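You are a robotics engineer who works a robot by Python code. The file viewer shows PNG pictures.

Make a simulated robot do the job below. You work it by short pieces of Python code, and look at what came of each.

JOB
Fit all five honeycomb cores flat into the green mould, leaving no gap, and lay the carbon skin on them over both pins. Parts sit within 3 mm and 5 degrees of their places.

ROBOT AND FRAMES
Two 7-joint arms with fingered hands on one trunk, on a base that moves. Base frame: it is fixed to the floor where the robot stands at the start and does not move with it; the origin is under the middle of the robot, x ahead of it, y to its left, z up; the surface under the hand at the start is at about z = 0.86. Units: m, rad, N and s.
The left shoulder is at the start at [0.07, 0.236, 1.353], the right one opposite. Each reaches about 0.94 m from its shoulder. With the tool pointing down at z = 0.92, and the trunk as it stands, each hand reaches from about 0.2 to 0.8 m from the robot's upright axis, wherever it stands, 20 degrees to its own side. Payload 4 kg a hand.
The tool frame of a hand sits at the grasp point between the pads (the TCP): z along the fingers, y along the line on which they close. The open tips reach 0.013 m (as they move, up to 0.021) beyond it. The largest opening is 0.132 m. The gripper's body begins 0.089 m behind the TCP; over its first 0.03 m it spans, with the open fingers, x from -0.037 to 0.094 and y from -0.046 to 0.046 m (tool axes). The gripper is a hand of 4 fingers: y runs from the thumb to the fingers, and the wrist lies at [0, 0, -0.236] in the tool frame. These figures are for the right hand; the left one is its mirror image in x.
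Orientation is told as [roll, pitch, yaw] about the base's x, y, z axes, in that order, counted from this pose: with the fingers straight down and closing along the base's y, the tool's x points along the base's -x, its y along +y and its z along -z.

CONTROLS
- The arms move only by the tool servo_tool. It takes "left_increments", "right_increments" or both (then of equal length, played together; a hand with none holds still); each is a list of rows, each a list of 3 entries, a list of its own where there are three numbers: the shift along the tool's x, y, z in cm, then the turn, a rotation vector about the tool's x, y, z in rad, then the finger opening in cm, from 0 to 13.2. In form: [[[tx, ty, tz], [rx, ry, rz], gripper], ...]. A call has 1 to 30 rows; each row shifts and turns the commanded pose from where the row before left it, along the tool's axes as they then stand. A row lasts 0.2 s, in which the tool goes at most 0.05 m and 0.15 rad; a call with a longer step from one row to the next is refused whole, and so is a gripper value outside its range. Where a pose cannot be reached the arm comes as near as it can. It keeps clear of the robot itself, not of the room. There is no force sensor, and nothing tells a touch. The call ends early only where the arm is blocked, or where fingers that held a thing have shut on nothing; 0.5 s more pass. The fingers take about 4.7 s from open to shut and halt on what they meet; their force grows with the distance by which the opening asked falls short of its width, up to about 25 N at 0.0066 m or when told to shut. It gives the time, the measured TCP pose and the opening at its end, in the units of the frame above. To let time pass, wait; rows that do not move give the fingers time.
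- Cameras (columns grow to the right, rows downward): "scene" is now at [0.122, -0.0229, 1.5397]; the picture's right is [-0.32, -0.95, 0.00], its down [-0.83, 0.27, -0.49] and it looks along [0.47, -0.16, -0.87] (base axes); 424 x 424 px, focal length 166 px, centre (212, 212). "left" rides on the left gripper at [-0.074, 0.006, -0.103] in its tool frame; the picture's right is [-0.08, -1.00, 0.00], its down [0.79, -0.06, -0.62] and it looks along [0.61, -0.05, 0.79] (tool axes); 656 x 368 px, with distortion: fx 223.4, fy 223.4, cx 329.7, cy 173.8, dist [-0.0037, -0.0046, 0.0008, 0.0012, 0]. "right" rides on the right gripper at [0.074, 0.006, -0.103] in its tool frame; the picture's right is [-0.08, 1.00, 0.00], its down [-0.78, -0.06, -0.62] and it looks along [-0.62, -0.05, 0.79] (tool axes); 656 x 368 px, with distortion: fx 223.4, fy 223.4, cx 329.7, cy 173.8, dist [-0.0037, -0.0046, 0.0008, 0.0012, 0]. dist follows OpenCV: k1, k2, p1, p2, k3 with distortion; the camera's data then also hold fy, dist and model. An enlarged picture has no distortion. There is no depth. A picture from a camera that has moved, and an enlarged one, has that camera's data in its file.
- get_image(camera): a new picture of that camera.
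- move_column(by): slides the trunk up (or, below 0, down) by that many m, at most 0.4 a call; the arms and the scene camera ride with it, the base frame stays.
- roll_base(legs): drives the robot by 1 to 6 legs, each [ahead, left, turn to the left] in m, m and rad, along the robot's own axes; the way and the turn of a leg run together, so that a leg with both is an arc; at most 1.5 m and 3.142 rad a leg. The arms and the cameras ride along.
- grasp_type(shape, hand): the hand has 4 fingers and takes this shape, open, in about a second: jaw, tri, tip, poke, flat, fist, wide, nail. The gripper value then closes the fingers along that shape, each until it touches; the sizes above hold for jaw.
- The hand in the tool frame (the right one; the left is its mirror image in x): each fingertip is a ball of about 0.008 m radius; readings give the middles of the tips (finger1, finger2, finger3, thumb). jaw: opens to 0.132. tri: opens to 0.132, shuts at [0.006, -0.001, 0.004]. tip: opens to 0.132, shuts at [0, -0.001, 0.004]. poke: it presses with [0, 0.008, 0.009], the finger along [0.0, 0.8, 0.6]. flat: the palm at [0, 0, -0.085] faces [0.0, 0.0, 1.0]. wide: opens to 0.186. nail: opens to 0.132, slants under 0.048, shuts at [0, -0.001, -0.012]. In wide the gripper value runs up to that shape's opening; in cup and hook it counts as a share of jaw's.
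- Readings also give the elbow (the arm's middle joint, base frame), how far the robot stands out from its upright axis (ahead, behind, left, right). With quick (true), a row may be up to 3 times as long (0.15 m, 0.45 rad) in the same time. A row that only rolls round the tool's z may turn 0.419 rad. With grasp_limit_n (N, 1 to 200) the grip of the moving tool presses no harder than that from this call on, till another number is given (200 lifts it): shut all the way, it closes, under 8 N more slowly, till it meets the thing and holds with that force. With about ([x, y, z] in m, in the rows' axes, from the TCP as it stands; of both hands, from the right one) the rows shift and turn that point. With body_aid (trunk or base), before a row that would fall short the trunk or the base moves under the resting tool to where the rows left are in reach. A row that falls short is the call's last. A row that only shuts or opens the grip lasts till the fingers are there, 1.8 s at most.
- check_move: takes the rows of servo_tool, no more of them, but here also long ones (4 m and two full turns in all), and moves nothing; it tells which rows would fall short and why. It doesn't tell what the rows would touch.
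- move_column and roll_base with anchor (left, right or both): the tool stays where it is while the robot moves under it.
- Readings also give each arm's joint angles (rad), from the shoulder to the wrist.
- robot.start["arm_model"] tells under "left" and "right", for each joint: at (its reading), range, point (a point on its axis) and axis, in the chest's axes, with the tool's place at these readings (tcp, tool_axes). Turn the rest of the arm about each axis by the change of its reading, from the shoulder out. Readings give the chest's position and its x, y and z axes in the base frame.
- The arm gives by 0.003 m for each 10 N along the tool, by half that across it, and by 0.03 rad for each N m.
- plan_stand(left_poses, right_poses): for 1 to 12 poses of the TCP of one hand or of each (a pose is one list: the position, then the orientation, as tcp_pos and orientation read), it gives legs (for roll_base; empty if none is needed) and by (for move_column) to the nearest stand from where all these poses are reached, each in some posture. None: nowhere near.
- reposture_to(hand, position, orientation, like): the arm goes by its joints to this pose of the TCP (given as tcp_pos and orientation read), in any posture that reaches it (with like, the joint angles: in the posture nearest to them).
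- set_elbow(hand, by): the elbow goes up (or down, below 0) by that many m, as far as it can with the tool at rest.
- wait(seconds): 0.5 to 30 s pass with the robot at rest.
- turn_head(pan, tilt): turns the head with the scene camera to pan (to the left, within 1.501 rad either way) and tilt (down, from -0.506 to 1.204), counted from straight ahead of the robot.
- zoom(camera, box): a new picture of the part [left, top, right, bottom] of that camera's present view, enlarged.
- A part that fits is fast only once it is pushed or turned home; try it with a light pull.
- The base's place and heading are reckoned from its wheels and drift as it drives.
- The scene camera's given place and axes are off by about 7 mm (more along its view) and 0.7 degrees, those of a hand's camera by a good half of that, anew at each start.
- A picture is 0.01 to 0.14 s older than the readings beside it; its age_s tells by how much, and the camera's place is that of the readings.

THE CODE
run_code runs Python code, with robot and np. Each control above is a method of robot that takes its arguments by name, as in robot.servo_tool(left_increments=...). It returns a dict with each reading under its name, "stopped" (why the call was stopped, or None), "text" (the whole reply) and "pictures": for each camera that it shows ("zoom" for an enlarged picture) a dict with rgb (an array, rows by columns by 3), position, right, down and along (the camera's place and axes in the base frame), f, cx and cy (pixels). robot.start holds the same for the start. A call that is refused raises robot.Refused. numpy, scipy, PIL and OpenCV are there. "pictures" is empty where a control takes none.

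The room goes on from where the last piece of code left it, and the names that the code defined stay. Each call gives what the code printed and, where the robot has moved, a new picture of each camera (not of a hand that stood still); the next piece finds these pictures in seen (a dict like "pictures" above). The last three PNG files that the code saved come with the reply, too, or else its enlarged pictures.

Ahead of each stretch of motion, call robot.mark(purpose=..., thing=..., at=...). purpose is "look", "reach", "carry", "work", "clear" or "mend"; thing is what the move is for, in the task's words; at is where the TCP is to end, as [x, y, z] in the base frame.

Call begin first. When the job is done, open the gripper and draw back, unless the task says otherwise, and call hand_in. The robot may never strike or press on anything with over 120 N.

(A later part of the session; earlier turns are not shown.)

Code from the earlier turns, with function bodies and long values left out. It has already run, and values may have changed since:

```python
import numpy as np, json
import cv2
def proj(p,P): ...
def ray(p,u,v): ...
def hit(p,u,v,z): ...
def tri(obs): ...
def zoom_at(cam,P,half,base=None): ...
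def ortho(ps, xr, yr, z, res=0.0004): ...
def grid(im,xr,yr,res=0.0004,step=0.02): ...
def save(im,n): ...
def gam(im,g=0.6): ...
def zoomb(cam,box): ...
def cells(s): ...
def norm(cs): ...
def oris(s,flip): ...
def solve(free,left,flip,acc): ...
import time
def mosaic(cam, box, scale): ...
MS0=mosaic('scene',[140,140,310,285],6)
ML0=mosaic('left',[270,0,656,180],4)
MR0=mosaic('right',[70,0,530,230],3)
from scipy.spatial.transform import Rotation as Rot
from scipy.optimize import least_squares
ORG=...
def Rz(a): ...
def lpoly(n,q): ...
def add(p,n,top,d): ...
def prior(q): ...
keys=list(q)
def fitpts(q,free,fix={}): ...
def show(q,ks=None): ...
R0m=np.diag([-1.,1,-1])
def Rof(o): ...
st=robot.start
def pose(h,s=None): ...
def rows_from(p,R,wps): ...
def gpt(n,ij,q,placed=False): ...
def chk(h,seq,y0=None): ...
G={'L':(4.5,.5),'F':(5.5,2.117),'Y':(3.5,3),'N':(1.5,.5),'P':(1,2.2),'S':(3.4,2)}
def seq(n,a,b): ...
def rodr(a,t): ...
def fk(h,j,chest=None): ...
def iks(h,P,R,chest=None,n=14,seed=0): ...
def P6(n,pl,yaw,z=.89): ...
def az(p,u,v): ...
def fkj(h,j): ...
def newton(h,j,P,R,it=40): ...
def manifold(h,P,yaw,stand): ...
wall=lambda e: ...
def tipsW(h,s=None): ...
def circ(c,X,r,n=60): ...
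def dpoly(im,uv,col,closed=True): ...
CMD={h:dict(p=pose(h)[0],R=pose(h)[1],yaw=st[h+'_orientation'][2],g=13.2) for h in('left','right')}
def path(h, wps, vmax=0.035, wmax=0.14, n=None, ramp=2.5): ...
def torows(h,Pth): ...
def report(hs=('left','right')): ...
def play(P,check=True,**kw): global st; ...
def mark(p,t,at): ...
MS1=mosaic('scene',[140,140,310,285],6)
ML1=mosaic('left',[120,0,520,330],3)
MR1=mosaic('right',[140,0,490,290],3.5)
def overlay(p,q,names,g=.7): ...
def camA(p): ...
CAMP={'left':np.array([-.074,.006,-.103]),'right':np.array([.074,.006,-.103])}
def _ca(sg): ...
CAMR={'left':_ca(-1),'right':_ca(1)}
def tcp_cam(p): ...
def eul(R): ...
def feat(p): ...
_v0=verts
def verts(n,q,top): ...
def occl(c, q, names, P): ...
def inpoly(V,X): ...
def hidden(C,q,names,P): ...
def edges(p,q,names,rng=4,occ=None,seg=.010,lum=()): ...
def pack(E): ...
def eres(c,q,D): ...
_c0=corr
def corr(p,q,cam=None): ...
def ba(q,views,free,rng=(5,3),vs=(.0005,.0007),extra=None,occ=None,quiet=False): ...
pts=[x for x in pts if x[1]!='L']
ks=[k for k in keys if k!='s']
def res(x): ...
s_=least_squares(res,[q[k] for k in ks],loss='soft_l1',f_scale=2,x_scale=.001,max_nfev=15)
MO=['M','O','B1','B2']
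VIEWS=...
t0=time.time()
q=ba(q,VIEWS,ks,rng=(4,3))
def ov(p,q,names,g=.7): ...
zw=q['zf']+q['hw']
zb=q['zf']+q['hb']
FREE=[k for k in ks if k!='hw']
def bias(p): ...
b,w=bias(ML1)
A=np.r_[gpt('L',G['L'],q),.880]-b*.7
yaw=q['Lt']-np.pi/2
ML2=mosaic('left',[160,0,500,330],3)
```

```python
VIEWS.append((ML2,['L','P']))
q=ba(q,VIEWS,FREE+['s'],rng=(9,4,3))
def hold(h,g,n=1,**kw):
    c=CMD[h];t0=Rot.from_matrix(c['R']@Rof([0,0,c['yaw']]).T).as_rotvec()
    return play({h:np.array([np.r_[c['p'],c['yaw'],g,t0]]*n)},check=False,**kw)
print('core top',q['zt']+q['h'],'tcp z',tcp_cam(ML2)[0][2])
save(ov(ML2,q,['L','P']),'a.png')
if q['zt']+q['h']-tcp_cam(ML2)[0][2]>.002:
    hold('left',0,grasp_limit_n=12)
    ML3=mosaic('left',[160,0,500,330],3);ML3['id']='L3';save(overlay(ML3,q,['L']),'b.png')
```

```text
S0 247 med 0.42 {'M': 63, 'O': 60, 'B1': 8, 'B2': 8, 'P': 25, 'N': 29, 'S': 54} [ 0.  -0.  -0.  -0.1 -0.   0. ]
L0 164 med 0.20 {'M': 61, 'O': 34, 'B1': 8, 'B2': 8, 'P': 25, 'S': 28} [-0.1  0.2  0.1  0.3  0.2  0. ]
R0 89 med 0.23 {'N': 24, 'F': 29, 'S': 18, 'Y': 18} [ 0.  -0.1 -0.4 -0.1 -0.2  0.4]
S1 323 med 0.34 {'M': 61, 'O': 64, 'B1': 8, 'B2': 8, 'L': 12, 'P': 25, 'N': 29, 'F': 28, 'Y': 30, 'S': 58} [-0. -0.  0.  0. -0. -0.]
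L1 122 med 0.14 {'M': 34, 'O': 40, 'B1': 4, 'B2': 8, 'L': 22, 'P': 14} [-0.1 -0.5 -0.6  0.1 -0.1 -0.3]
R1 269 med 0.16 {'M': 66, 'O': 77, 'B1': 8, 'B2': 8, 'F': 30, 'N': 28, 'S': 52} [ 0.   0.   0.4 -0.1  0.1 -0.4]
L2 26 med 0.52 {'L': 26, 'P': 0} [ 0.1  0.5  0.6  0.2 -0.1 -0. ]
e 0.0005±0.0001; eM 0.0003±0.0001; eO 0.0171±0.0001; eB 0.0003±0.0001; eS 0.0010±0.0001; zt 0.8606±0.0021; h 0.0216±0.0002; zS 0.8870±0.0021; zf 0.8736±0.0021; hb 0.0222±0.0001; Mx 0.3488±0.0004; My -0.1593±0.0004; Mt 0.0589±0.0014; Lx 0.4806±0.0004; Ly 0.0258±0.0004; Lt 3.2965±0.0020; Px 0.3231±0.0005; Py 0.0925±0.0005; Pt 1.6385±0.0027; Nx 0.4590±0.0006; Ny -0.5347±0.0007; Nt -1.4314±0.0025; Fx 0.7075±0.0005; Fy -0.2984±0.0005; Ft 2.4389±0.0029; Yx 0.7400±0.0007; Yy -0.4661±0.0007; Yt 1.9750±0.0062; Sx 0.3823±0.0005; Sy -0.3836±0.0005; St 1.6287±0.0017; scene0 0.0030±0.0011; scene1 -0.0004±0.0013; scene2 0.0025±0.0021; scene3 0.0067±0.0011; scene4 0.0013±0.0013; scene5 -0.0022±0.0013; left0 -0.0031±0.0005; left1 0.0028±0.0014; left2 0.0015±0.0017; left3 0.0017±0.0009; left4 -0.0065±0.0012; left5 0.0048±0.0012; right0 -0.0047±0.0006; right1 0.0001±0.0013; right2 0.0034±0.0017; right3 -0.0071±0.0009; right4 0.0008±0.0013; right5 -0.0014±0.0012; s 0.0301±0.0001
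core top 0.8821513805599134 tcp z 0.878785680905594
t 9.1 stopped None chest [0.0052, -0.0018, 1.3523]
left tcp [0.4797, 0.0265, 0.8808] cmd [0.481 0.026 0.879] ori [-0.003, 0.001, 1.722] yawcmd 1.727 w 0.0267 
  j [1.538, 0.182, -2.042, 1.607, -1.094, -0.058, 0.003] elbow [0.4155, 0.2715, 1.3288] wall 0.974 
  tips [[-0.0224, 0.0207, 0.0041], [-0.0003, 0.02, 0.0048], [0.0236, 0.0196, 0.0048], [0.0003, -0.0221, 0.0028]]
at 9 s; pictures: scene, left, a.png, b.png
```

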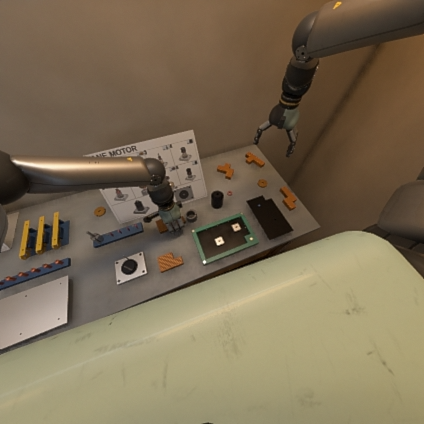

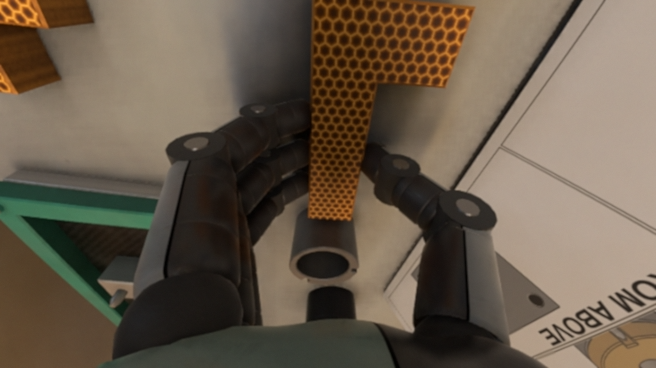

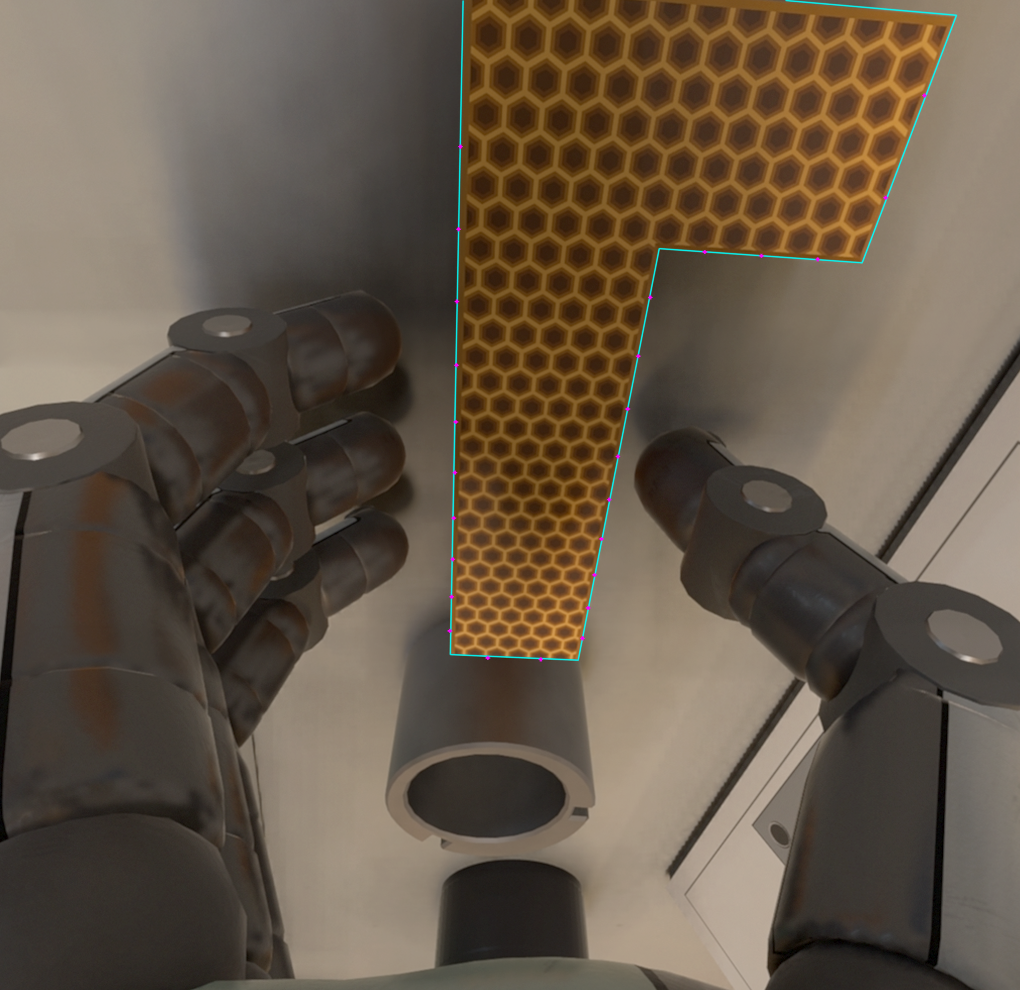

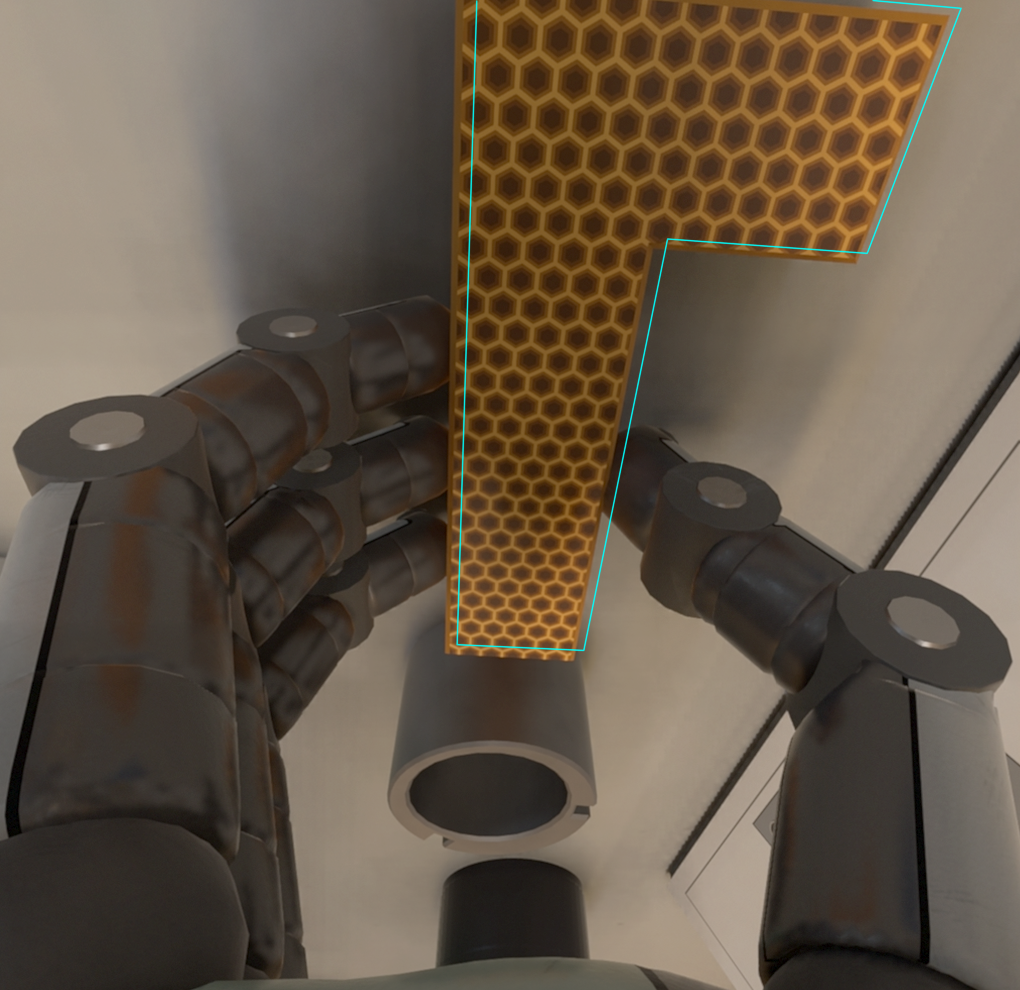

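```python
print(tcp_cam(ML3)[0],bias(ML3))
c=CMD['left'];A=c['p'].copy();B=np.r_[gpt('L',G['L'],q,1),.918]+[.001,-.001,0];y0=c['yaw'];y1=q['Mt']-np.pi/2
Pth=path('left',[(A+[-.003,0,.045],y0-.05,0),([.43,-.08,.955],(y0+y1)/2,0),(B+[0,0,.022],y1+.03,0),(B,y1,0)],vmax=.03,wmax=.146);print(len(Pth))
mark('carry','L-shaped honeycomb core',B)
if play({'left':Pth}):
    ML4=mosaic('left',[160,0,656,330],3);ML4['id']='L4';print(tcp_cam(ML4)[0],bias(ML4))
    save(overlay(ML4,q,MO),'a.png')
```

```text
[0.4788 0.0267 0.8817] (array([-0.0023,  0.0007,  0.0027]), array([ 0.002 , -0.0026, -0.0028]))
27
t 15.1 stopped None chest [0.0052, -0.0034, 1.3525]
left tcp [0.3943, -0.1914, 0.9186] cmd [ 0.3967 -0.1892  0.918 ] ori [0.003, 0.003, -1.508] yawcmd -1.512 w 0.0261 
  j [1.599, -0.407, -2.014, 1.316, -1.138, 0.129, -2.904] elbow [0.3818, 0.0704, 1.3457] wall 0.782 
  tips [[-0.0224, 0.0207, 0.0041], [-0.0003, 0.02, 0.0048], [0.0236, 0.0196, 0.0048], [0.0003, -0.0221, 0.0028]]
[ 0.3946 -0.1899  0.9197] (array([-0.0021, -0.0007,  0.0017]), array([ 0.0062, -0.004 ,  0.0011]))
at 15 s; pictures: scene, left, a.png
```

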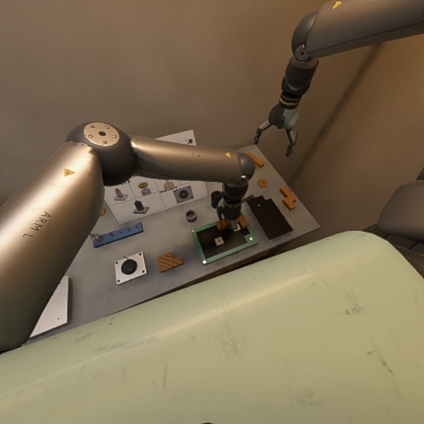

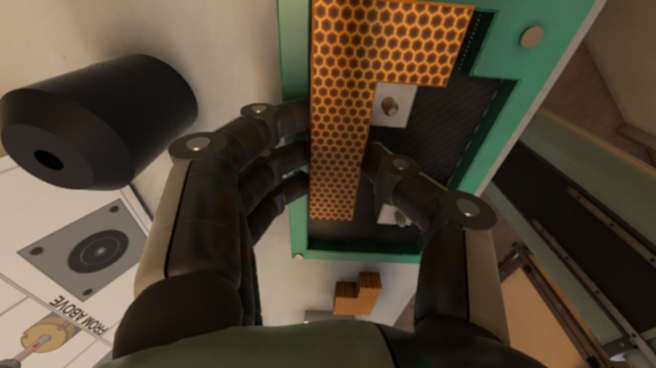

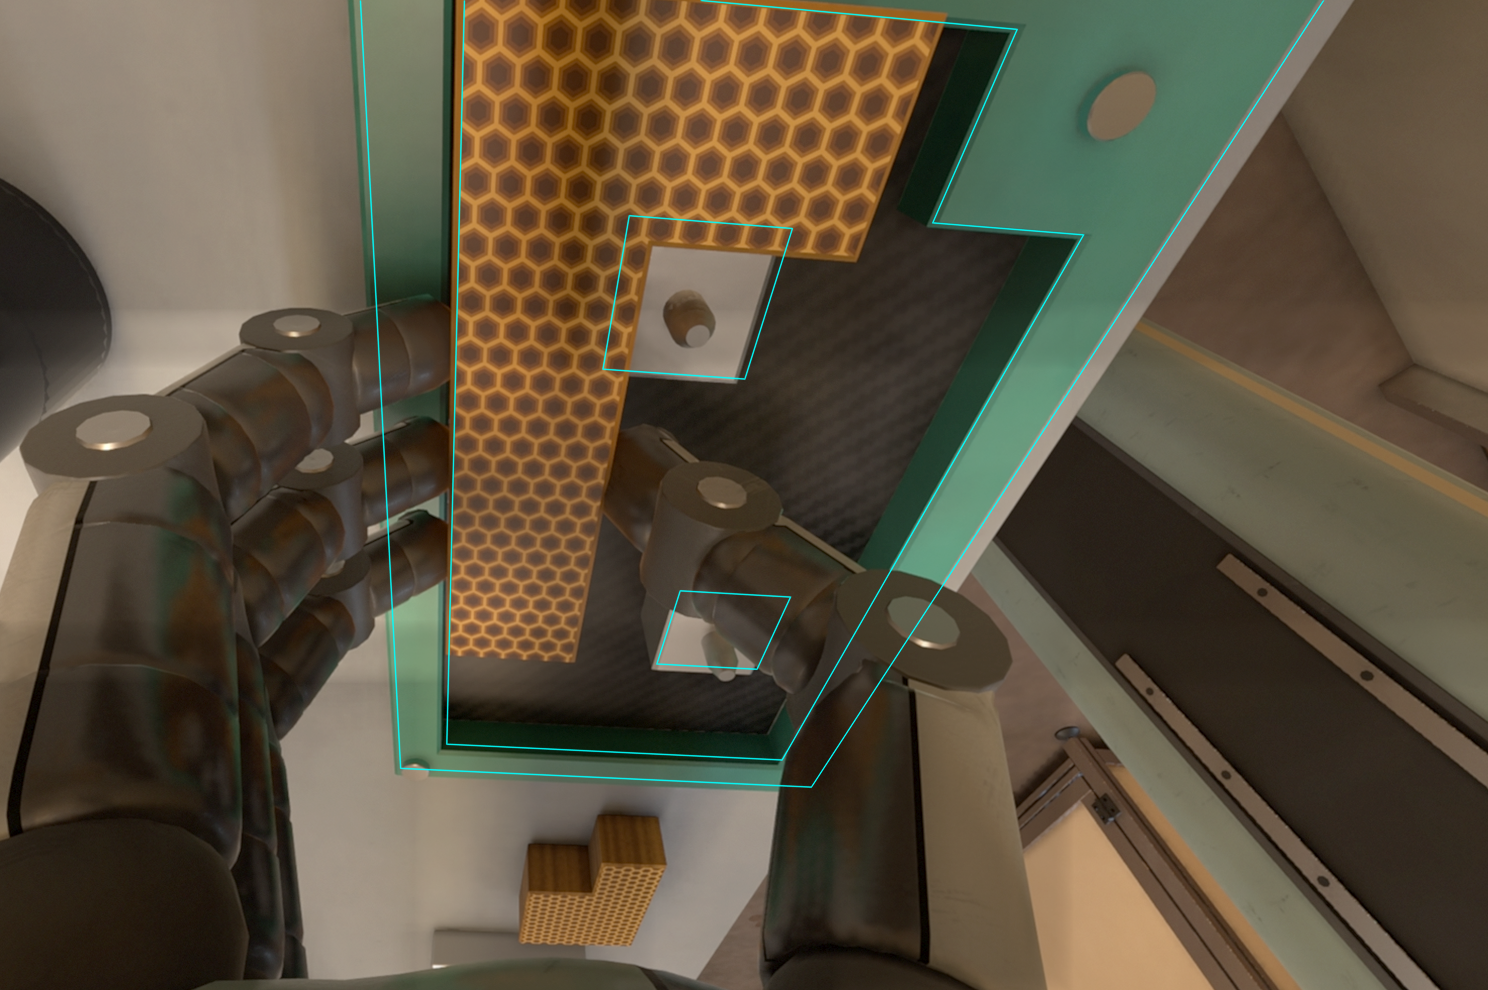

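```python
def ba(q,views,free,rng=(5,3),vs=(.001,.0015),extra=None,occ=None,quiet=False):
    q=dict(q);vk=[p['id']+'_%d'%i for p,_ in views for i in range(6)]
    for k in vk:q.setdefault(k,0.)
    ks=list(free)+vk;sg=np.tile([vs[0]]*3+[vs[1]]*3,len(views))
    for r in rng:
        E=[edges(p,q,ns,r if p['cam']!='scene' else min(r,4),occ) for p,ns in views];D=[pack(e) for e in E];sc=max(.7,r/4)
        def parts(x):
            qq=dict(q,**dict(zip(ks,x)));return qq,[eres(corr(p,qq),qq,d) for (p,_),d in zip(views,D)]
        def res(x):
            qq,rr=parts(x);r=np.concatenate(rr)/sc;r=np.sign(r)*np.sqrt(2*np.log1p(r*r/2))*.7
            return np.r_[r,prior(qq),x[len(free):]/sg,extra(qq) if extra else []]
        s=least_squares(res,[q[k] for k in ks],x_scale=.001,max_nfev=20,ftol=1e-5)
        q,rr=parts(s.x)
    for (p,_),e,r in zip(views,E,rr):
        p['_E']=e
        if not quiet: print(p['id'],len(r),'med %.2f'%(np.median(np.abs(r)) if len(r) else -1),{n:sum(x[0]==n for x in e) for n in _},np.round([1e3*q[p['id']+'_%d'%i] for i in range(6)],1))
    sd=np.sqrt(np.diag(np.linalg.pinv(s.jac.T@s.jac)))
    if not quiet: print('; '.join('%s %.4f±%.4f'%(k,q[k],e) for k,e in zip(free,sd)))
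    return q
VIEWS.append((ML4,MO+['P']))
q['s']=.03
q=ba(q,[(ML4,MO+['P'])],[],rng=(12,6,3),vs=(.002,.003))
q=ba(q,VIEWS,FREE,rng=(4,3))
NV=[10]
def snap(cam,box,scale):
    p=mosaic(cam,box,scale);NV[0]+=1;p['id']=cam[0].upper()+str(NV[0]);return p
def snap_on(cam,P,scale,m=8):
    b=robot.get_image(camera=cam)['pictures'][cam];uv=proj(b,P);return snap(cam,[*(uv.min(0)-m),*(uv.max(0)+m)],scale)
def mbox(): V=verts('O',q,1);return np.r_[V,V+[0,0,.04]]
def truetcp(p,q):
    P,R=tcp_cam(p);d=np.array([q.get(p['id']+'_%d'%i,0) for i in range(6)]);D=cv2.Rodrigues(d[3:])[0]
    return p['position']+d[:3]+D@(P-p['position']),D@R
def objT(n,q):
    if n+'z' in q: return np.array([q[n+'x'],q[n+'y'],q[n+'z']]),cv2.Rodrigues(np.array([q[n+'a'],q[n+'b'],0.]))[0]@Rz(q[n+'t'])
    return np.array([q[n+'x'],q[n+'y'],q['zS']-q['hS'] if n=='S' else q['zt']]),Rz(q[n+'t'])
def setT(n,q,P,R):
    ax=np.cross([0,0,1],R[:,2]);Y=cv2.Rodrigues(-ax)[0]@R
    q.update({n+'x':P[0],n+'y':P[1],n+'z':P[2],n+'a':ax[0],n+'b':ax[1],n+'t':np.arctan2(Y[1,0],Y[0,0])})
def carried(n,q,p0,p1):
    P0,R0_=truetcp(p0,q);P1,R1=truetcp(p1,q);P,R=objT(n,q);setT(n,q,P1+R1@R0_.T@(P-P0),R1@R0_.T@R)
def err(n,q):
    P,R=objT(n,q);d=Rz(-q['Mt'])@np.r_[P[:2]-gpt(n,ORG[n],q,1),P[2]-q['zf']];dt=(q[n+'t']-q['Mt']+np.pi)%(2*np.pi)-np.pi
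    print(n,'off (mm, mould axes)',np.round(d*1e3,2),'yaw %.4f tilt %.4f %.4f'%(dt,q[n+'a'],q[n+'b']),'bottom corners z',np.round((verts(n,q,0)[:,2]-q['zf'])*1e3,1));return d,dt
q0=dict(q)
carried('L',q,ML2,ML4)
K6=lambda n:[n+k for k in 'xyzabt']
sS=snap_on('scene',mbox(),6);sR=snap_on('right',mbox(),6)
q=ba(q,[(ML4,MO+['L','P'])],K6('L'),rng=(12,5),extra=lambda qq:[qq['La']/.02,qq['Lb']/.02]);err('L',q)
q=ba(q,[(sS,MO+['P']),(sR,MO)],[],rng=(8,3),occ=MO+['L'])
q=ba(q,[(ML4,MO+['L','P']),(sS,MO+['L']),(sR,MO+['L'])],K6('L'),rng=(5,3));err('L',q)
save(ov(ML4,q,MO+['L','P']),'a.png');save(ov(sR,q,MO+['L']),'b.png');save(cv2.resize(ov(sS,q,MO+['L']),None,fx=2,fy=2),'c.png')
```

```text
L4 105 med 0.36 {'M': 41, 'O': 36, 'B1': 4, 'B2': 4, 'P': 20} [-1.6 -0.1 -1.7 -2.8  1.9  0.6]

S0 242 med 0.42 {'M': 63, 'O': 60, 'B1': 8, 'B2': 8, 'P': 23, 'N': 27, 'S': 53} [ 0.  -0.1 -0.  -0.1 -0.1  0.1]
L0 161 med 0.21 {'M': 61, 'O': 33, 'B1': 8, 'B2': 8, 'P': 23, 'S': 28} [ 0.4  0.4  0.1  1.1  0.9 -0.3]
R0 78 med 0.22 {'N': 22, 'F': 23, 'S': 17, 'Y': 16} [-0.   0.1 -0.7 -0.1 -1.1  0.9]
S1 311 med 0.37 {'M': 61, 'O': 64, 'B1': 8, 'B2': 8, 'L': 12, 'P': 23, 'N': 27, 'F': 23, 'Y': 28, 'S': 57} [-0.  -0.1 -0.  -0.1 -0.1 -0. ]
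L1 120 med 0.15 {'M': 34, 'O': 39, 'B1': 4, 'B2': 8, 'L': 22, 'P': 13} [-0.2 -0.9 -0.2 -0.4  0.  -0.6]
R1 262 med 0.19 {'M': 66, 'O': 77, 'B1': 8, 'B2': 8, 'F': 25, 'N': 27, 'S': 51} [ 0.4  0.7  0.5 -0.1 -0.1 -0.7]
L2 25 med 0.47 {'L': 25, 'P': 0} [-0.1  0.   1.2  0.5 -0.3 -0.4]
L4 108 med 0.25 {'M': 41, 'O': 36, 'B1': 4, 'B2': 4, 'P': 23} [-0.4 -0.1 -0.9 -1.3  0.5  0.2]
e 0.0005±0.0001; eM 0.0003±0.0001; eO 0.0170±0.0001; eB 0.0003±0.0001; eS 0.0010±0.0001; zt 0.8612±0.0022; h 0.0216±0.0002; zS 0.8877±0.0022; zf 0.8743±0.0022; hb 0.0222±0.0001; Mx 0.3495±0.0005; My -0.1591±0.0005; Mt 0.0592±0.0019; Lx 0.4811±0.0005; Ly 0.0256±0.0005; Lt 3.2969±0.0026; Px 0.3239±0.0006; Py 0.0922±0.0006; Pt 1.6389±0.0031; Nx 0.4596±0.0009; Ny -0.5336±0.0006; Nt -1.4317±0.0029; Fx 0.7075±0.0006; Fy -0.2979±0.0007; Ft 2.4389±0.0036; Yx 0.7400±0.0010; Yy -0.4652±0.0009; Yt 1.9754±0.0071; Sx 0.3830±0.0007; Sy -0.3830±0.0005; St 1.6288±0.0022; scene0 0.0025±0.0013; scene1 -0.0009±0.0015; scene2 0.0037±0.0021; scene3 0.0066±0.0016; scene4 0.0015±0.0018; scene5 -0.0023±0.0019; left0 -0.0025±0.0006; left1 0.0029±0.0014; left2 0.0017±0.0017; left3 0.0026±0.0010; left4 -0.0055±0.0016; left5 0.0049±0.0017; right0 -0.0046±0.0009; right1 0.0002±0.0014; right2 0.0037±0.0018; right3 -0.0072±0.0013; right4 0.0009±0.0018; right5 -0.0017±0.0018
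L4 127 med 0.37 {'M': 38, 'O': 35, 'B1': 4, 'B2': 2, 'L': 24, 'P': 24} [-0.4 -0.2 -0.9 -1.2  0.4  0.1]
Lx 0.3940±0.0004; Ly -0.1886±0.0003; Lz 0.9010±0.0004; La 0.0068±0.0067; Lb 0.0031±0.0168; Lt 0.0691±0.0032
L off (mm, mould axes) [-2.37 -2.04 26.73] yaw 0.0099 tilt 0.0068 0.0031 bottom corners z [27.  26.2 26.3 26.5 26.4 27.1]
S11 110 med 0.56 {'M': 47, 'O': 49, 'B1': 8, 'B2': 6, 'P': 0} [ 0.3 -0.2 -0.4 -0.1  0.  -0.5]
R12 97 med 0.07 {'M': 40, 'O': 51, 'B1': 6, 'B2': 0} [ 0.2  0.8  0.1  0.7  0.2 -0.1]

L4 129 med 0.31 {'M': 40, 'O': 36, 'B1': 4, 'B2': 2, 'L': 24, 'P': 23} [-0.4 -0.1 -1.  -1.2  0.6  0.2]
S11 131 med 0.63 {'M': 47, 'O': 49, 'B1': 8, 'B2': 6, 'L': 21} [ 0.3 -0.2 -0.4 -0.3  0.1 -0.1]
R12 117 med 0.08 {'M': 41, 'O': 51, 'B1': 6, 'B2': 0, 'L': 19} [ 0.2  0.9  0.1  0.7  0.3 -0.1]
Lx 0.3923±0.0003; Ly -0.1876±0.0002; Lz 0.8994±0.0002; La 0.0360±0.0048; Lb 0.0713±0.0126; Lt 0.0654±0.0026
L off (mm, mould axes) [-4.01 -0.95 25.1 ] yaw 0.0062 tilt 0.0360 0.0713 bottom corners z [25.9 21.1 25.1 26.3 24.3 27.9]
at 15 s; pictures: a.png, b.png, c.png
```

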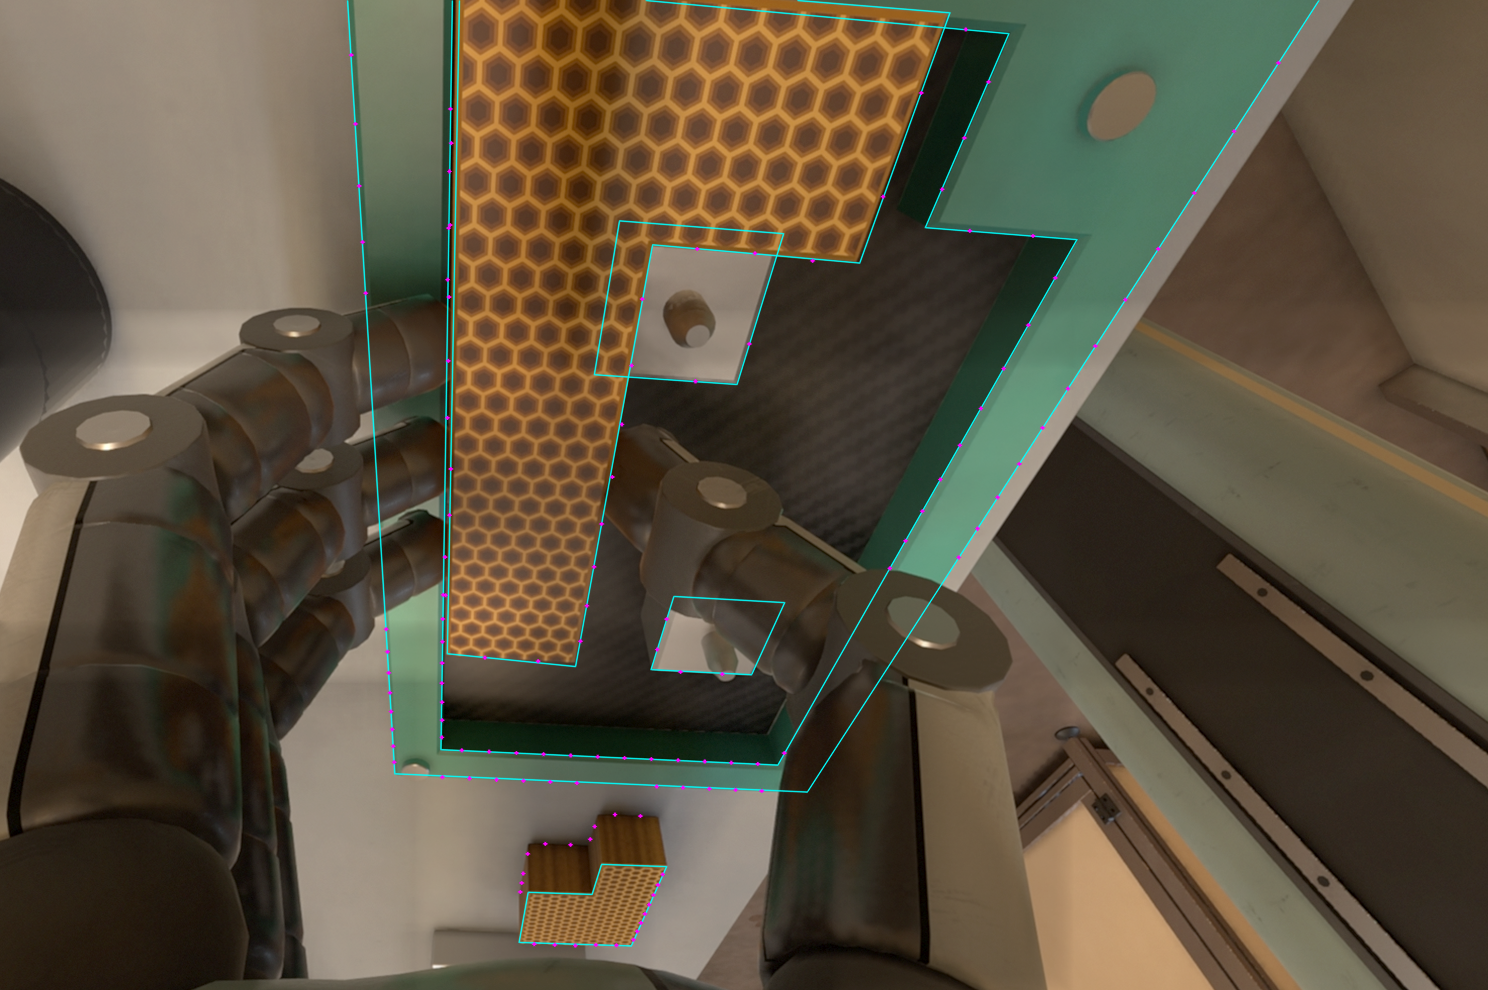

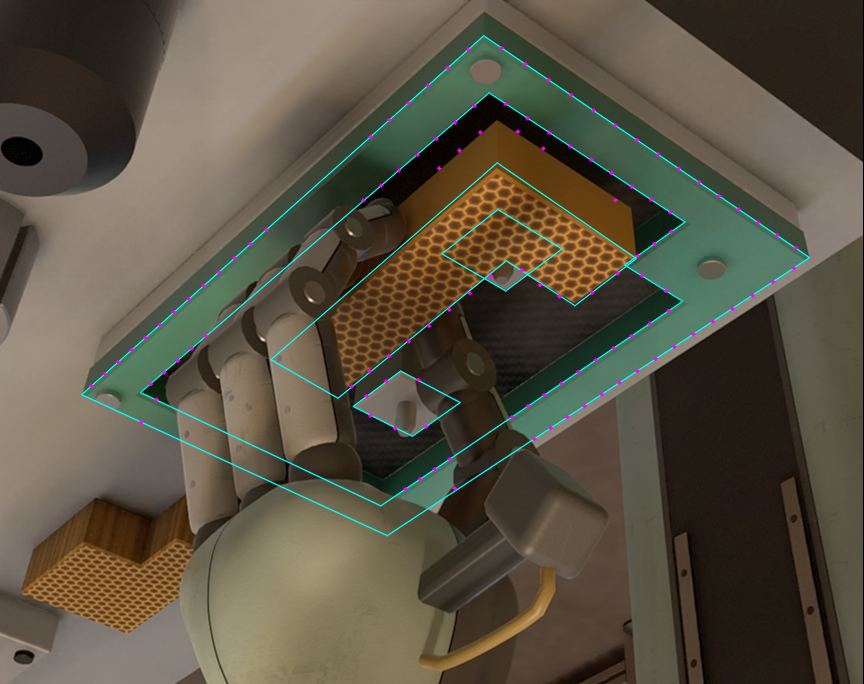

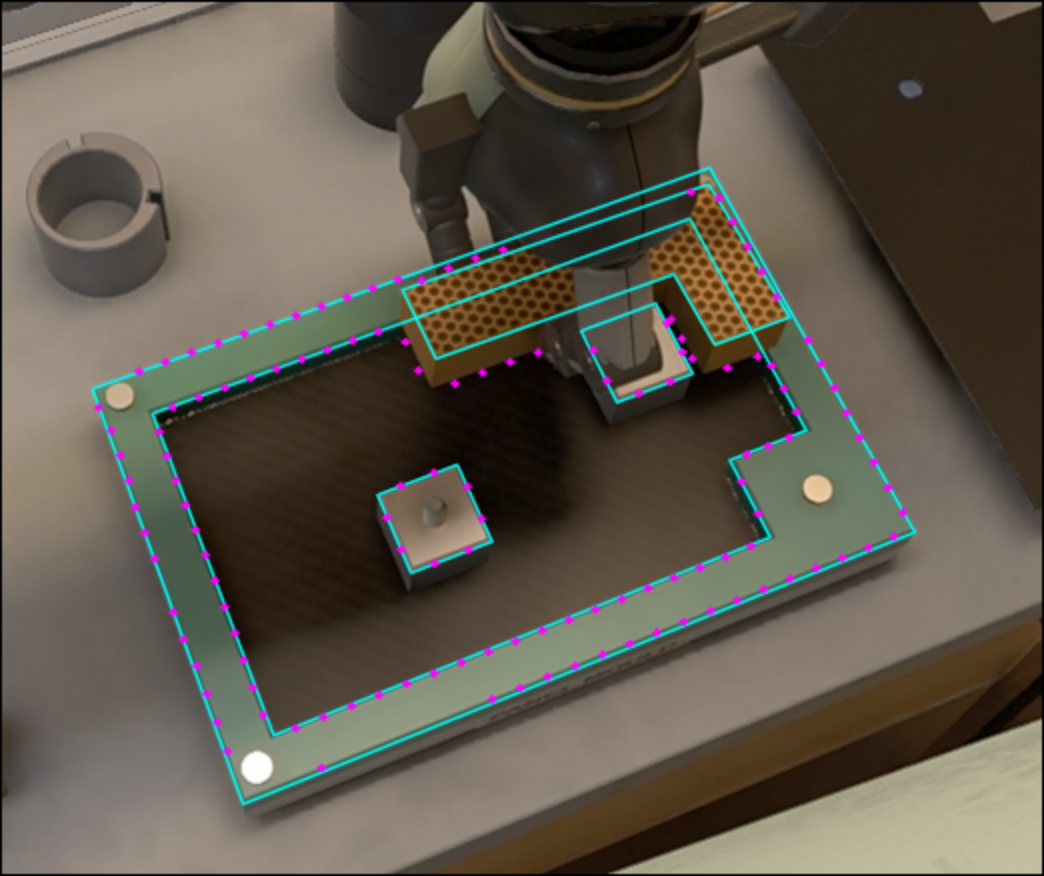

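```python
def feat(p):
    if '_g' not in p:
        a=cv2.GaussianBlur(p['rgb'].astype(np.float32),(0,0),.6)
        p['_g']=np.stack([a[...,0]-a[...,2],a[...,1]-a[...,0],a.sum(2)+12],-1)
    return p['_g']
def edges(p,q,names,rng=4,occ=None,seg=.010):
    c=corr(p,q);F=feat(p);H,W=F.shape[:2];C=c['position'];out=[]
    for n in names:
        T,B=verts(n,q,1),verts(n,q,0)
        for k in range(len(T)):
            if (n,k) in p.get('skip',()): continue
            k2=(k+1)%len(T);d=T[k2]-T[k];Ln=np.linalg.norm(d);no=np.array([-d[1],d[0],0])/Ln
            front=(C-T[k])@no>0
            core=n in('N','L','P','F','Y')
            top=0 if (core or n=='S') and front else 1
            V=T if top else B;ns=max(1,int(round((Ln-.005)/seg)));bd=np.linspace(.0025/Ln,1-.0025/Ln,ns+1)
            Pe=V[k]+np.outer(bd,V[k2]-V[k]);hd=hidden(C,q,occ or names,Pe)|((Pe-C)@c['along']<.03);UV=proj(c,Pe)
            for i in range(ns):
                if hd[i] or hd[i+1]: continue
                a,b=UV[i],UV[i+1];l=np.linalg.norm(b-a)
                if l<4 or min(a.min(),b.min())<rng+6 or max(a[0],b[0])>W-rng-6 or max(a[1],b[1])>H-rng-6: continue
                t=(b-a)/l;nn=np.array([t[1],-t[0]])
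                o=np.arange(-rng-6,rng+6.01,.5);S=a+np.linspace(0,1,int(min(l,40))+2)[:,None,None]*(b-a)+o[None,:,None]*nn-.5
                ln=cv2.remap(F,S[...,0].astype(np.float32),S[...,1].astype(np.float32),cv2.INTER_LINEAR,borderMode=cv2.BORDER_REPLICATE).mean(0)
                pr=np.stack([ln[:,0]/ln[:,2],ln[:,1]/ln[:,2],np.log(ln[:,2])],1);g=np.gradient(pr,.5,axis=0);gl=np.gradient(ln,.5,axis=0)
                if core: sc=-g[:,0]/.025;s2=-gl[:,0]
                elif n=='S': sc=g[:,2]/.06;s2=gl[:,2]
                elif n=='M': sc=g[:,2]/.06;s2=gl[:,2]
                else: sc=np.abs(g[:,2])/(.06 if n=='O' else .08);s2=np.abs(gl[:,2])
                j=12+np.argmax(sc[12:-12])
                if sc[j]<1 or sc[j]<sc[j-1] or sc[j]<sc[j+1]: continue
                if core and pr[j-6,0]<.27: continue
                if n=='M' and pr[j+6,1]<.03: continue
                if n=='O' and pr[j-6,1]<.03: continue
                if n in('B1','B2') and (pr[j-6,0]>.2 or pr[j-6,2]<pr[j+6,2]): continue
                j=j-4+np.argmax(s2[j-4:j+5])
                if s2[j]<=0: continue
                w=np.clip(s2[j-4:j+5]-.5*s2[j],0,None);off=(w*o[j-4:j+5]).sum()/w.sum()
                out.append((n,top,k,k2,(a+b)/2+off*nn))
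    return out
qh=dict(q)
q0=ba(q0,VIEWS,FREE,rng=(3,3))
q=dict(qh,**{k:v for k,v in q0.items() if k not in K6('L')});q['La']=q['Lb']=0.;q['Lx']=.394;q['Ly']=-.1886;q['Lz']=.901+q['zf']-qh['zf']
q=ba(q,[(ML4,MO+['L','P'])],K6('L'),rng=(10,4,3));err('L',q)
q=ba(q,[(ML4,MO+['L','P']),(sS,MO+['L']),(sR,MO+['L'])],K6('L'),rng=(5,3));err('L',q)
z=zoomb('left',[400,0,530,100]);save(gam(cv2.resize(z['rgb'],None,fx=2,fy=2),.6),'a.png');save(ov(sR,q,MO+['L']),'b.png')
```

```text
S0 250 med 0.38 {'M': 62, 'O': 66, 'B1': 8, 'B2': 8, 'P': 24, 'N': 26, 'S': 56} [ 0.1 -0.1  0.  -0.1  0.   0. ]
L0 164 med 0.25 {'M': 61, 'O': 34, 'B1': 8, 'B2': 8, 'P': 25, 'S': 28} [ 0.4  0.4  0.2  1.3  1.1 -0.4]
R0 83 med 0.19 {'N': 21, 'F': 27, 'S': 17, 'Y': 18} [-0.  -0.  -0.7 -0.1 -0.7  0.7]
S1 313 med 0.32 {'M': 60, 'O': 66, 'B1': 8, 'B2': 8, 'L': 11, 'P': 24, 'N': 26, 'F': 26, 'Y': 28, 'S': 56} [-0.1 -0.1 -0.  -0.1 -0.3  0. ]
L1 121 med 0.18 {'M': 34, 'O': 39, 'B1': 5, 'B2': 8, 'L': 22, 'P': 13} [-0.2 -1.  -0.4 -0.3 -0.  -0.7]
R1 262 med 0.16 {'M': 65, 'O': 77, 'B1': 8, 'B2': 8, 'F': 28, 'N': 25, 'S': 51} [ 0.4  0.6  0.5  0.2  0.3 -0.5]
L2 25 med 0.14 {'L': 25, 'P': 0} [-0.1  0.1  1.2  0.1 -0.2 -0.2]
L4 114 med 0.24 {'M': 41, 'O': 40, 'B1': 5, 'B2': 3, 'P': 25} [-0.4 -0.  -0.8 -1.8  0.8  0.2]
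e 0.0005±0.0000; eM 0.0005±0.0001; eO 0.0171±0.0001; eB 0.0005±0.0001; eS 0.0008±0.0001; zt 0.8612±0.0022; h 0.0217±0.0002; zS 0.8879±0.0022; zf 0.8745±0.0022; hb 0.0220±0.0001; Mx 0.3495±0.0005; My -0.1590±0.0005; Mt 0.0594±0.0019; Lx 0.4810±0.0005; Ly 0.0256±0.0005; Lt 3.2969±0.0026; Px 0.3238±0.0006; Py 0.0921±0.0005; Pt 1.6381±0.0030; Nx 0.4595±0.0009; Ny -0.5335±0.0006; Nt -1.4323±0.0029; Fx 0.7074±0.0006; Fy -0.2979±0.0007; Ft 2.4391±0.0035; Yx 0.7395±0.0010; Yy -0.4653±0.0009; Yt 1.9741±0.0069; Sx 0.3829±0.0007; Sy -0.3829±0.0005; St 1.6292±0.0022; scene0 0.0026±0.0013; scene1 -0.0012±0.0015; scene2 0.0038±0.0021; scene3 0.0061±0.0015; scene4 0.0014±0.0018; scene5 -0.0021±0.0019; left0 -0.0026±0.0006; left1 0.0029±0.0014; left2 0.0015±0.0017; left3 0.0024±0.0010; left4 -0.0053±0.0015; left5 0.0048±0.0017; right0 -0.0047±0.0009; right1 0.0001±0.0014; right2 0.0039±0.0018; right3 -0.0074±0.0013; right4 0.0009±0.0018; right5 -0.0014±0.0018
L4 137 med 0.23 {'M': 40, 'O': 40, 'B1': 5, 'B2': 2, 'L': 25, 'P': 25} [-0.4 -0.  -0.8 -1.8  0.7  0.2]
Lx 0.3938±0.0004; Ly -0.1881±0.0002; Lz 0.9003±0.0003; La 0.0159±0.0057; Lb 0.0119±0.0179; Lt 0.0649±0.0018
L off (mm, mould axes) [-2.5  -1.68 25.84] yaw 0.0055 tilt 0.0159 0.0119 bottom corners z [26.4 24.4 25.1 25.6 25.2 26.7]
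L4 137 med 0.31 {'M': 40, 'O': 40, 'B1': 5, 'B2': 3, 'L': 24, 'P': 25} [-0.3 -0.1 -0.9 -1.6  1.6  0.2]
S11 130 med 0.63 {'M': 46, 'O': 50, 'B1': 8, 'B2': 6, 'L': 20} [ 0.4 -0.3 -0.5 -0.2  0.  -0.2]
R12 122 med 0.12 {'M': 40, 'O': 52, 'B1': 7, 'B2': 0, 'L': 23} [ 0.1  0.8  0.5  0.8 -0.   0.1]
Lx 0.3934±0.0002; Ly -0.1879±0.0001; Lz 0.8998±0.0002; La 0.0233±0.0036; Lb 0.0331±0.0101; Lt 0.0649±0.0017
L off (mm, mould axes) [-2.88 -1.45 25.33] yaw 0.0055 tilt 0.0233 0.0331 bottom corners z [26.  23.  24.8 25.6 24.6 26.9]
at 15 s; pictures: a.png, b.png
```

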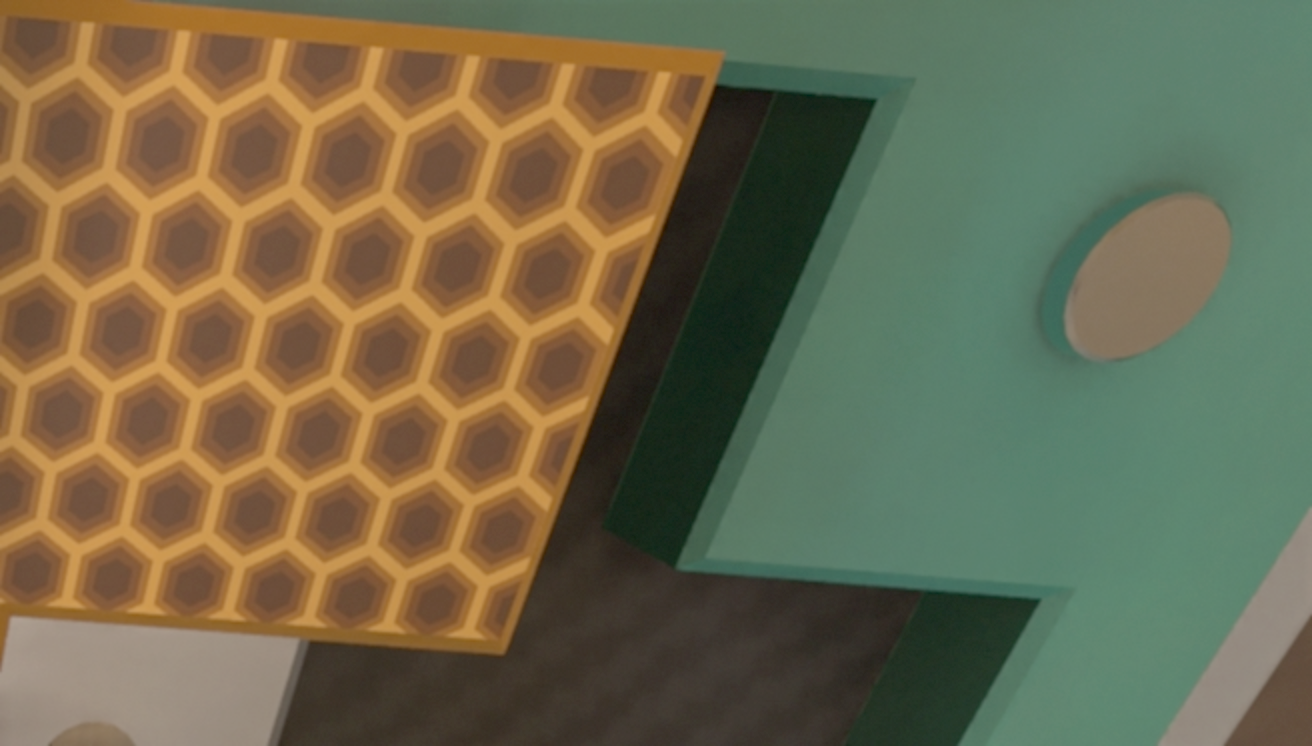

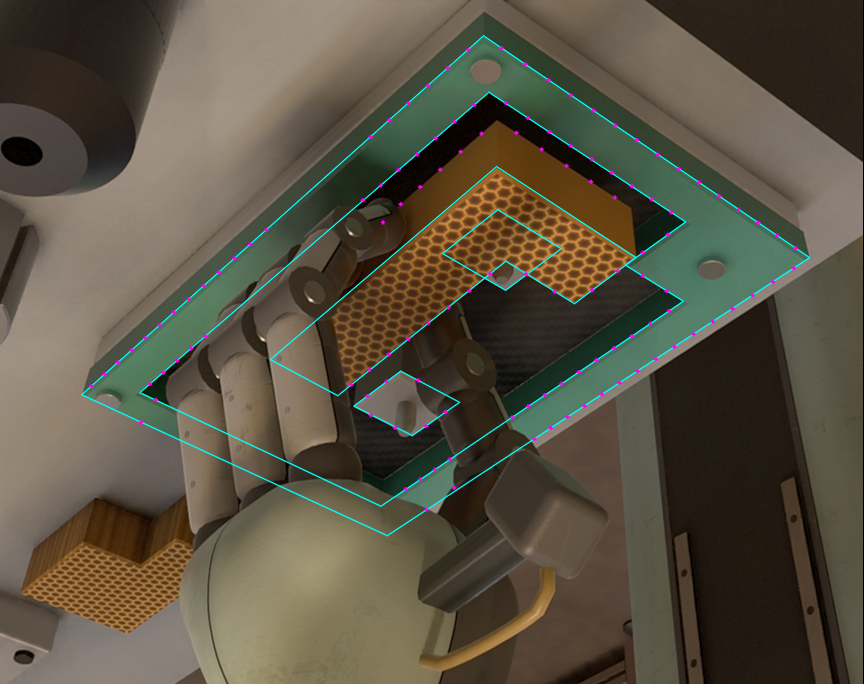

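```python
_v1=verts
def verts(n,q,top):
    if top!=2: return _v1(n,q,top)
    c=q['ch'];qq=dict(q,e=q['e']+c,h=q['h']+c,eM=q['eM']+c,hw=q['hw']+c,eB=q['eB']+c,hb=q['hb']+c)
    return _v1(n,qq,1)
def ring(n,C,P,no,front):
    d=C-P;steep=abs(d@no)<d[2]
    if n=='S': return 0 if front else 1
    if n=='O': return 2
    if n=='M': return 2 if (front and not steep) else 1
    if n in('B1','B2'): return 2 if (not front and not steep) else 1
    return 0 if front else (1 if steep else 2)
import inspect
def edges(p,q,names,rng=4,occ=None,seg=.010):
    c=corr(p,q);F=feat(p);H,W=F.shape[:2];C=c['position'];out=[]
    for n in names:
        VV=[verts(n,q,t) for t in range(3)];T=VV[1]
        for k in range(len(T)):
            if (n,k) in p.get('skip',()): continue
            k2=(k+1)%len(T);d=T[k2]-T[k];Ln=np.linalg.norm(d);no=np.array([-d[1],d[0],0])/Ln
            front=(C-T[k])@no>0
            core=n in('N','L','P','F','Y')
            top=ring(n,C,T[k],no,front)
            V=VV[top];ns=max(1,int(round((Ln-.005)/seg)));bd=np.linspace(.0025/Ln,1-.0025/Ln,ns+1)
            Pe=V[k]+np.outer(bd,V[k2]-V[k]);hd=hidden(C,q,occ or names,Pe)|((Pe-C)@c['along']<.03);UV=proj(c,Pe)
            for i in range(ns):
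                if hd[i] or hd[i+1]: continue
                a,b=UV[i],UV[i+1];l=np.linalg.norm(b-a)
                if l<4 or min(a.min(),b.min())<rng+4 or max(a[0],b[0])>W-rng-4 or max(a[1],b[1])>H-rng-4: continue
                t=(b-a)/l;nn=np.array([t[1],-t[0]])
                o=np.arange(-rng-6,rng+6.01,.5);S=a+np.linspace(0,1,int(min(l,40))+2)[:,None,None]*(b-a)+o[None,:,None]*nn-.5
                ln=cv2.remap(F,S[...,0].astype(np.float32),S[...,1].astype(np.float32),cv2.INTER_LINEAR,borderMode=cv2.BORDER_REPLICATE).mean(0)
                pr=np.stack([ln[:,0]/ln[:,2],ln[:,1]/ln[:,2],np.log(ln[:,2])],1);g=np.gradient(pr,.5,axis=0);gl=np.gradient(ln,.5,axis=0)
                if core: sc=-g[:,0]/.025;s2=-gl[:,0]
                elif n=='S': sc=g[:,2]/.06;s2=gl[:,2]
                elif n=='M': sc=g[:,2]/.06;s2=gl[:,2]
                else: sc=np.abs(g[:,2])/(.06 if n=='O' else .08);s2=np.abs(gl[:,2])
                j=12+np.argmax(sc[12:-12])
                if sc[j]<1 or sc[j]<sc[j-1] or sc[j]<sc[j+1]: continue
                if core and pr[j-6,0]<.27: continue
                if n=='M' and pr[j+6,1]<.03: continue
                if n=='O' and pr[j-6,1]<.03: continue
                if n in('B1','B2') and (pr[j-6,0]>.2 or pr[j-6,2]<pr[j+6,2]): continue
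                j=j-4+np.argmax(s2[j-4:j+5])
                if s2[j]<=0: continue
                w=np.clip(s2[j-4:j+5]-.5*s2[j],0,None);off=(w*o[j-4:j+5]).sum()/w.sum()
                out.append((n,top,k,k2,(a+b)/2+off*nn))
    return out
q0['ch']=q['ch']=.001;q0['h']=.021
qh=dict(q)
q0=ba(q0,VIEWS,FREE,rng=(4,3))
q=dict(qh,**{k:v for k,v in q0.items() if k not in K6('L')});q['La']=q['Lb']=0.;q['Lx']=.394;q['Ly']=-.1886;q['Lz']=.901
q=ba(q,[(ML4,MO+['L','P'])],K6('L'),rng=(10,4,3));err('L',q)
q=ba(q,[(ML4,MO+['L','P']),(sS,MO+['L']),(sR,MO+['L'])],K6('L'),rng=(5,3));err('L',q)
```

```text
S0 254 med 0.37 {'M': 63, 'O': 67, 'B1': 8, 'B2': 8, 'P': 23, 'N': 27, 'S': 58} [ 0.1 -0.2  0.   0.  -0.1  0. ]
L0 186 med 0.39 {'M': 61, 'O': 57, 'B1': 8, 'B2': 8, 'P': 24, 'S': 28} [ 0.8  0.3  0.7  2.3  1.8 -0.4]
R0 87 med 0.18 {'N': 23, 'F': 24, 'S': 23, 'Y': 17} [-0.1 -0.  -0.8  0.2 -0.7  1.1]
S1 312 med 0.32 {'M': 61, 'O': 66, 'B1': 8, 'B2': 8, 'L': 11, 'P': 23, 'N': 27, 'F': 23, 'Y': 27, 'S': 58} [ 0.  -0.1 -0.  -0.2 -0.1  0. ]
L1 116 med 0.41 {'M': 34, 'O': 34, 'B1': 5, 'B2': 8, 'L': 22, 'P': 13} [-0.3 -1.  -0.7 -0.1  0.1 -0.4]
R1 263 med 0.37 {'M': 66, 'O': 77, 'B1': 8, 'B2': 8, 'F': 26, 'N': 27, 'S': 51} [ 0.3  0.7  0.6  0.5  0.1 -0.7]
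L2 26 med 0.16 {'L': 26, 'P': 0} [-0.2  0.   1.2  0.1 -0.1  0.1]
L4 115 med 0.46 {'M': 42, 'O': 41, 'B1': 5, 'B2': 3, 'P': 24} [-0.5  0.2 -1.  -1.9  1.9 -0.3]
e 0.0005±0.0000; eM 0.0006±0.0001; eO 0.0166±0.0001; eB 0.0005±0.0001; eS 0.0008±0.0001; zt 0.8613±0.0022; h 0.0216±0.0002; zS 0.8881±0.0022; zf 0.8744±0.0022; hb 0.0222±0.0001; Mx 0.3495±0.0005; My -0.1590±0.0005; Mt 0.0600±0.0019; Lx 0.4807±0.0005; Ly 0.0260±0.0005; Lt 3.2976±0.0026; Px 0.3236±0.0006; Py 0.0925±0.0005; Pt 1.6381±0.0031; Nx 0.4597±0.0009; Ny -0.5333±0.0006; Nt -1.4312±0.0028; Fx 0.7073±0.0006; Fy -0.2975±0.0007; Ft 2.4398±0.0037; Yx 0.7395±0.0010; Yy -0.4648±0.0009; Yt 1.9751±0.0072; Sx 0.3829±0.0007; Sy -0.3827±0.0005; St 1.6307±0.0022; scene0 0.0030±0.0013; scene1 -0.0019±0.0015; scene2 0.0032±0.0021; scene3 0.0052±0.0016; scene4 0.0007±0.0018; scene5 -0.0024±0.0019; left0 -0.0027±0.0006; left1 0.0025±0.0014; left2 0.0011±0.0017; left3 0.0008±0.0010; left4 -0.0052±0.0016; left5 0.0047±0.0017; right0 -0.0049±0.0009; right1 0.0001±0.0014; right2 0.0039±0.0018; right3 -0.0077±0.0013; right4 0.0017±0.0018; right5 -0.0020±0.0018
L4 135 med 0.33 {'M': 40, 'O': 39, 'B1': 5, 'B2': 2, 'L': 24, 'P': 25} [-0.4  0.2 -0.7 -2.6  1.6  0.3]
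Lx 0.3938±0.0004; Ly -0.1884±0.0002; Lz 0.9005±0.0003; La 0.0162±0.0059; Lb 0.0138±0.0184; Lt 0.0651±0.0018
L off (mm, mould axes) [-2.49 -1.95 26.12] yaw 0.0051 tilt 0.0162 0.0138 bottom corners z [26.7 24.7 25.4 25.9 25.5 27.1]
L4 137 med 0.41 {'M': 41, 'O': 40, 'B1': 5, 'B2': 2, 'L': 24, 'P': 25} [-0.6  0.3 -0.9 -2.2  1.4 -0.1]
S11 129 med 0.64 {'M': 47, 'O': 49, 'B1': 8, 'B2': 6, 'L': 19} [ 0.3 -0.5 -0.6 -0.2 -0.1 -0.6]
R12 122 med 0.49 {'M': 41, 'O': 51, 'B1': 7, 'B2': 0, 'L': 23} [-1.1  2.  -0.7  0.8  0.2 -0.5]
Lx 0.3935±0.0002; Ly -0.1881±0.0001; Lz 0.9003±0.0002; La 0.0189±0.0037; Lb 0.0228±0.0097; Lt 0.0655±0.0016
L off (mm, mould axes) [-2.84 -1.61 25.82] yaw 0.0055 tilt 0.0189 0.0228 bottom corners z [26.4 24.  25.3 25.9 25.2 27. ]
at 15 s; pictures: none, as the robot has not moved
```

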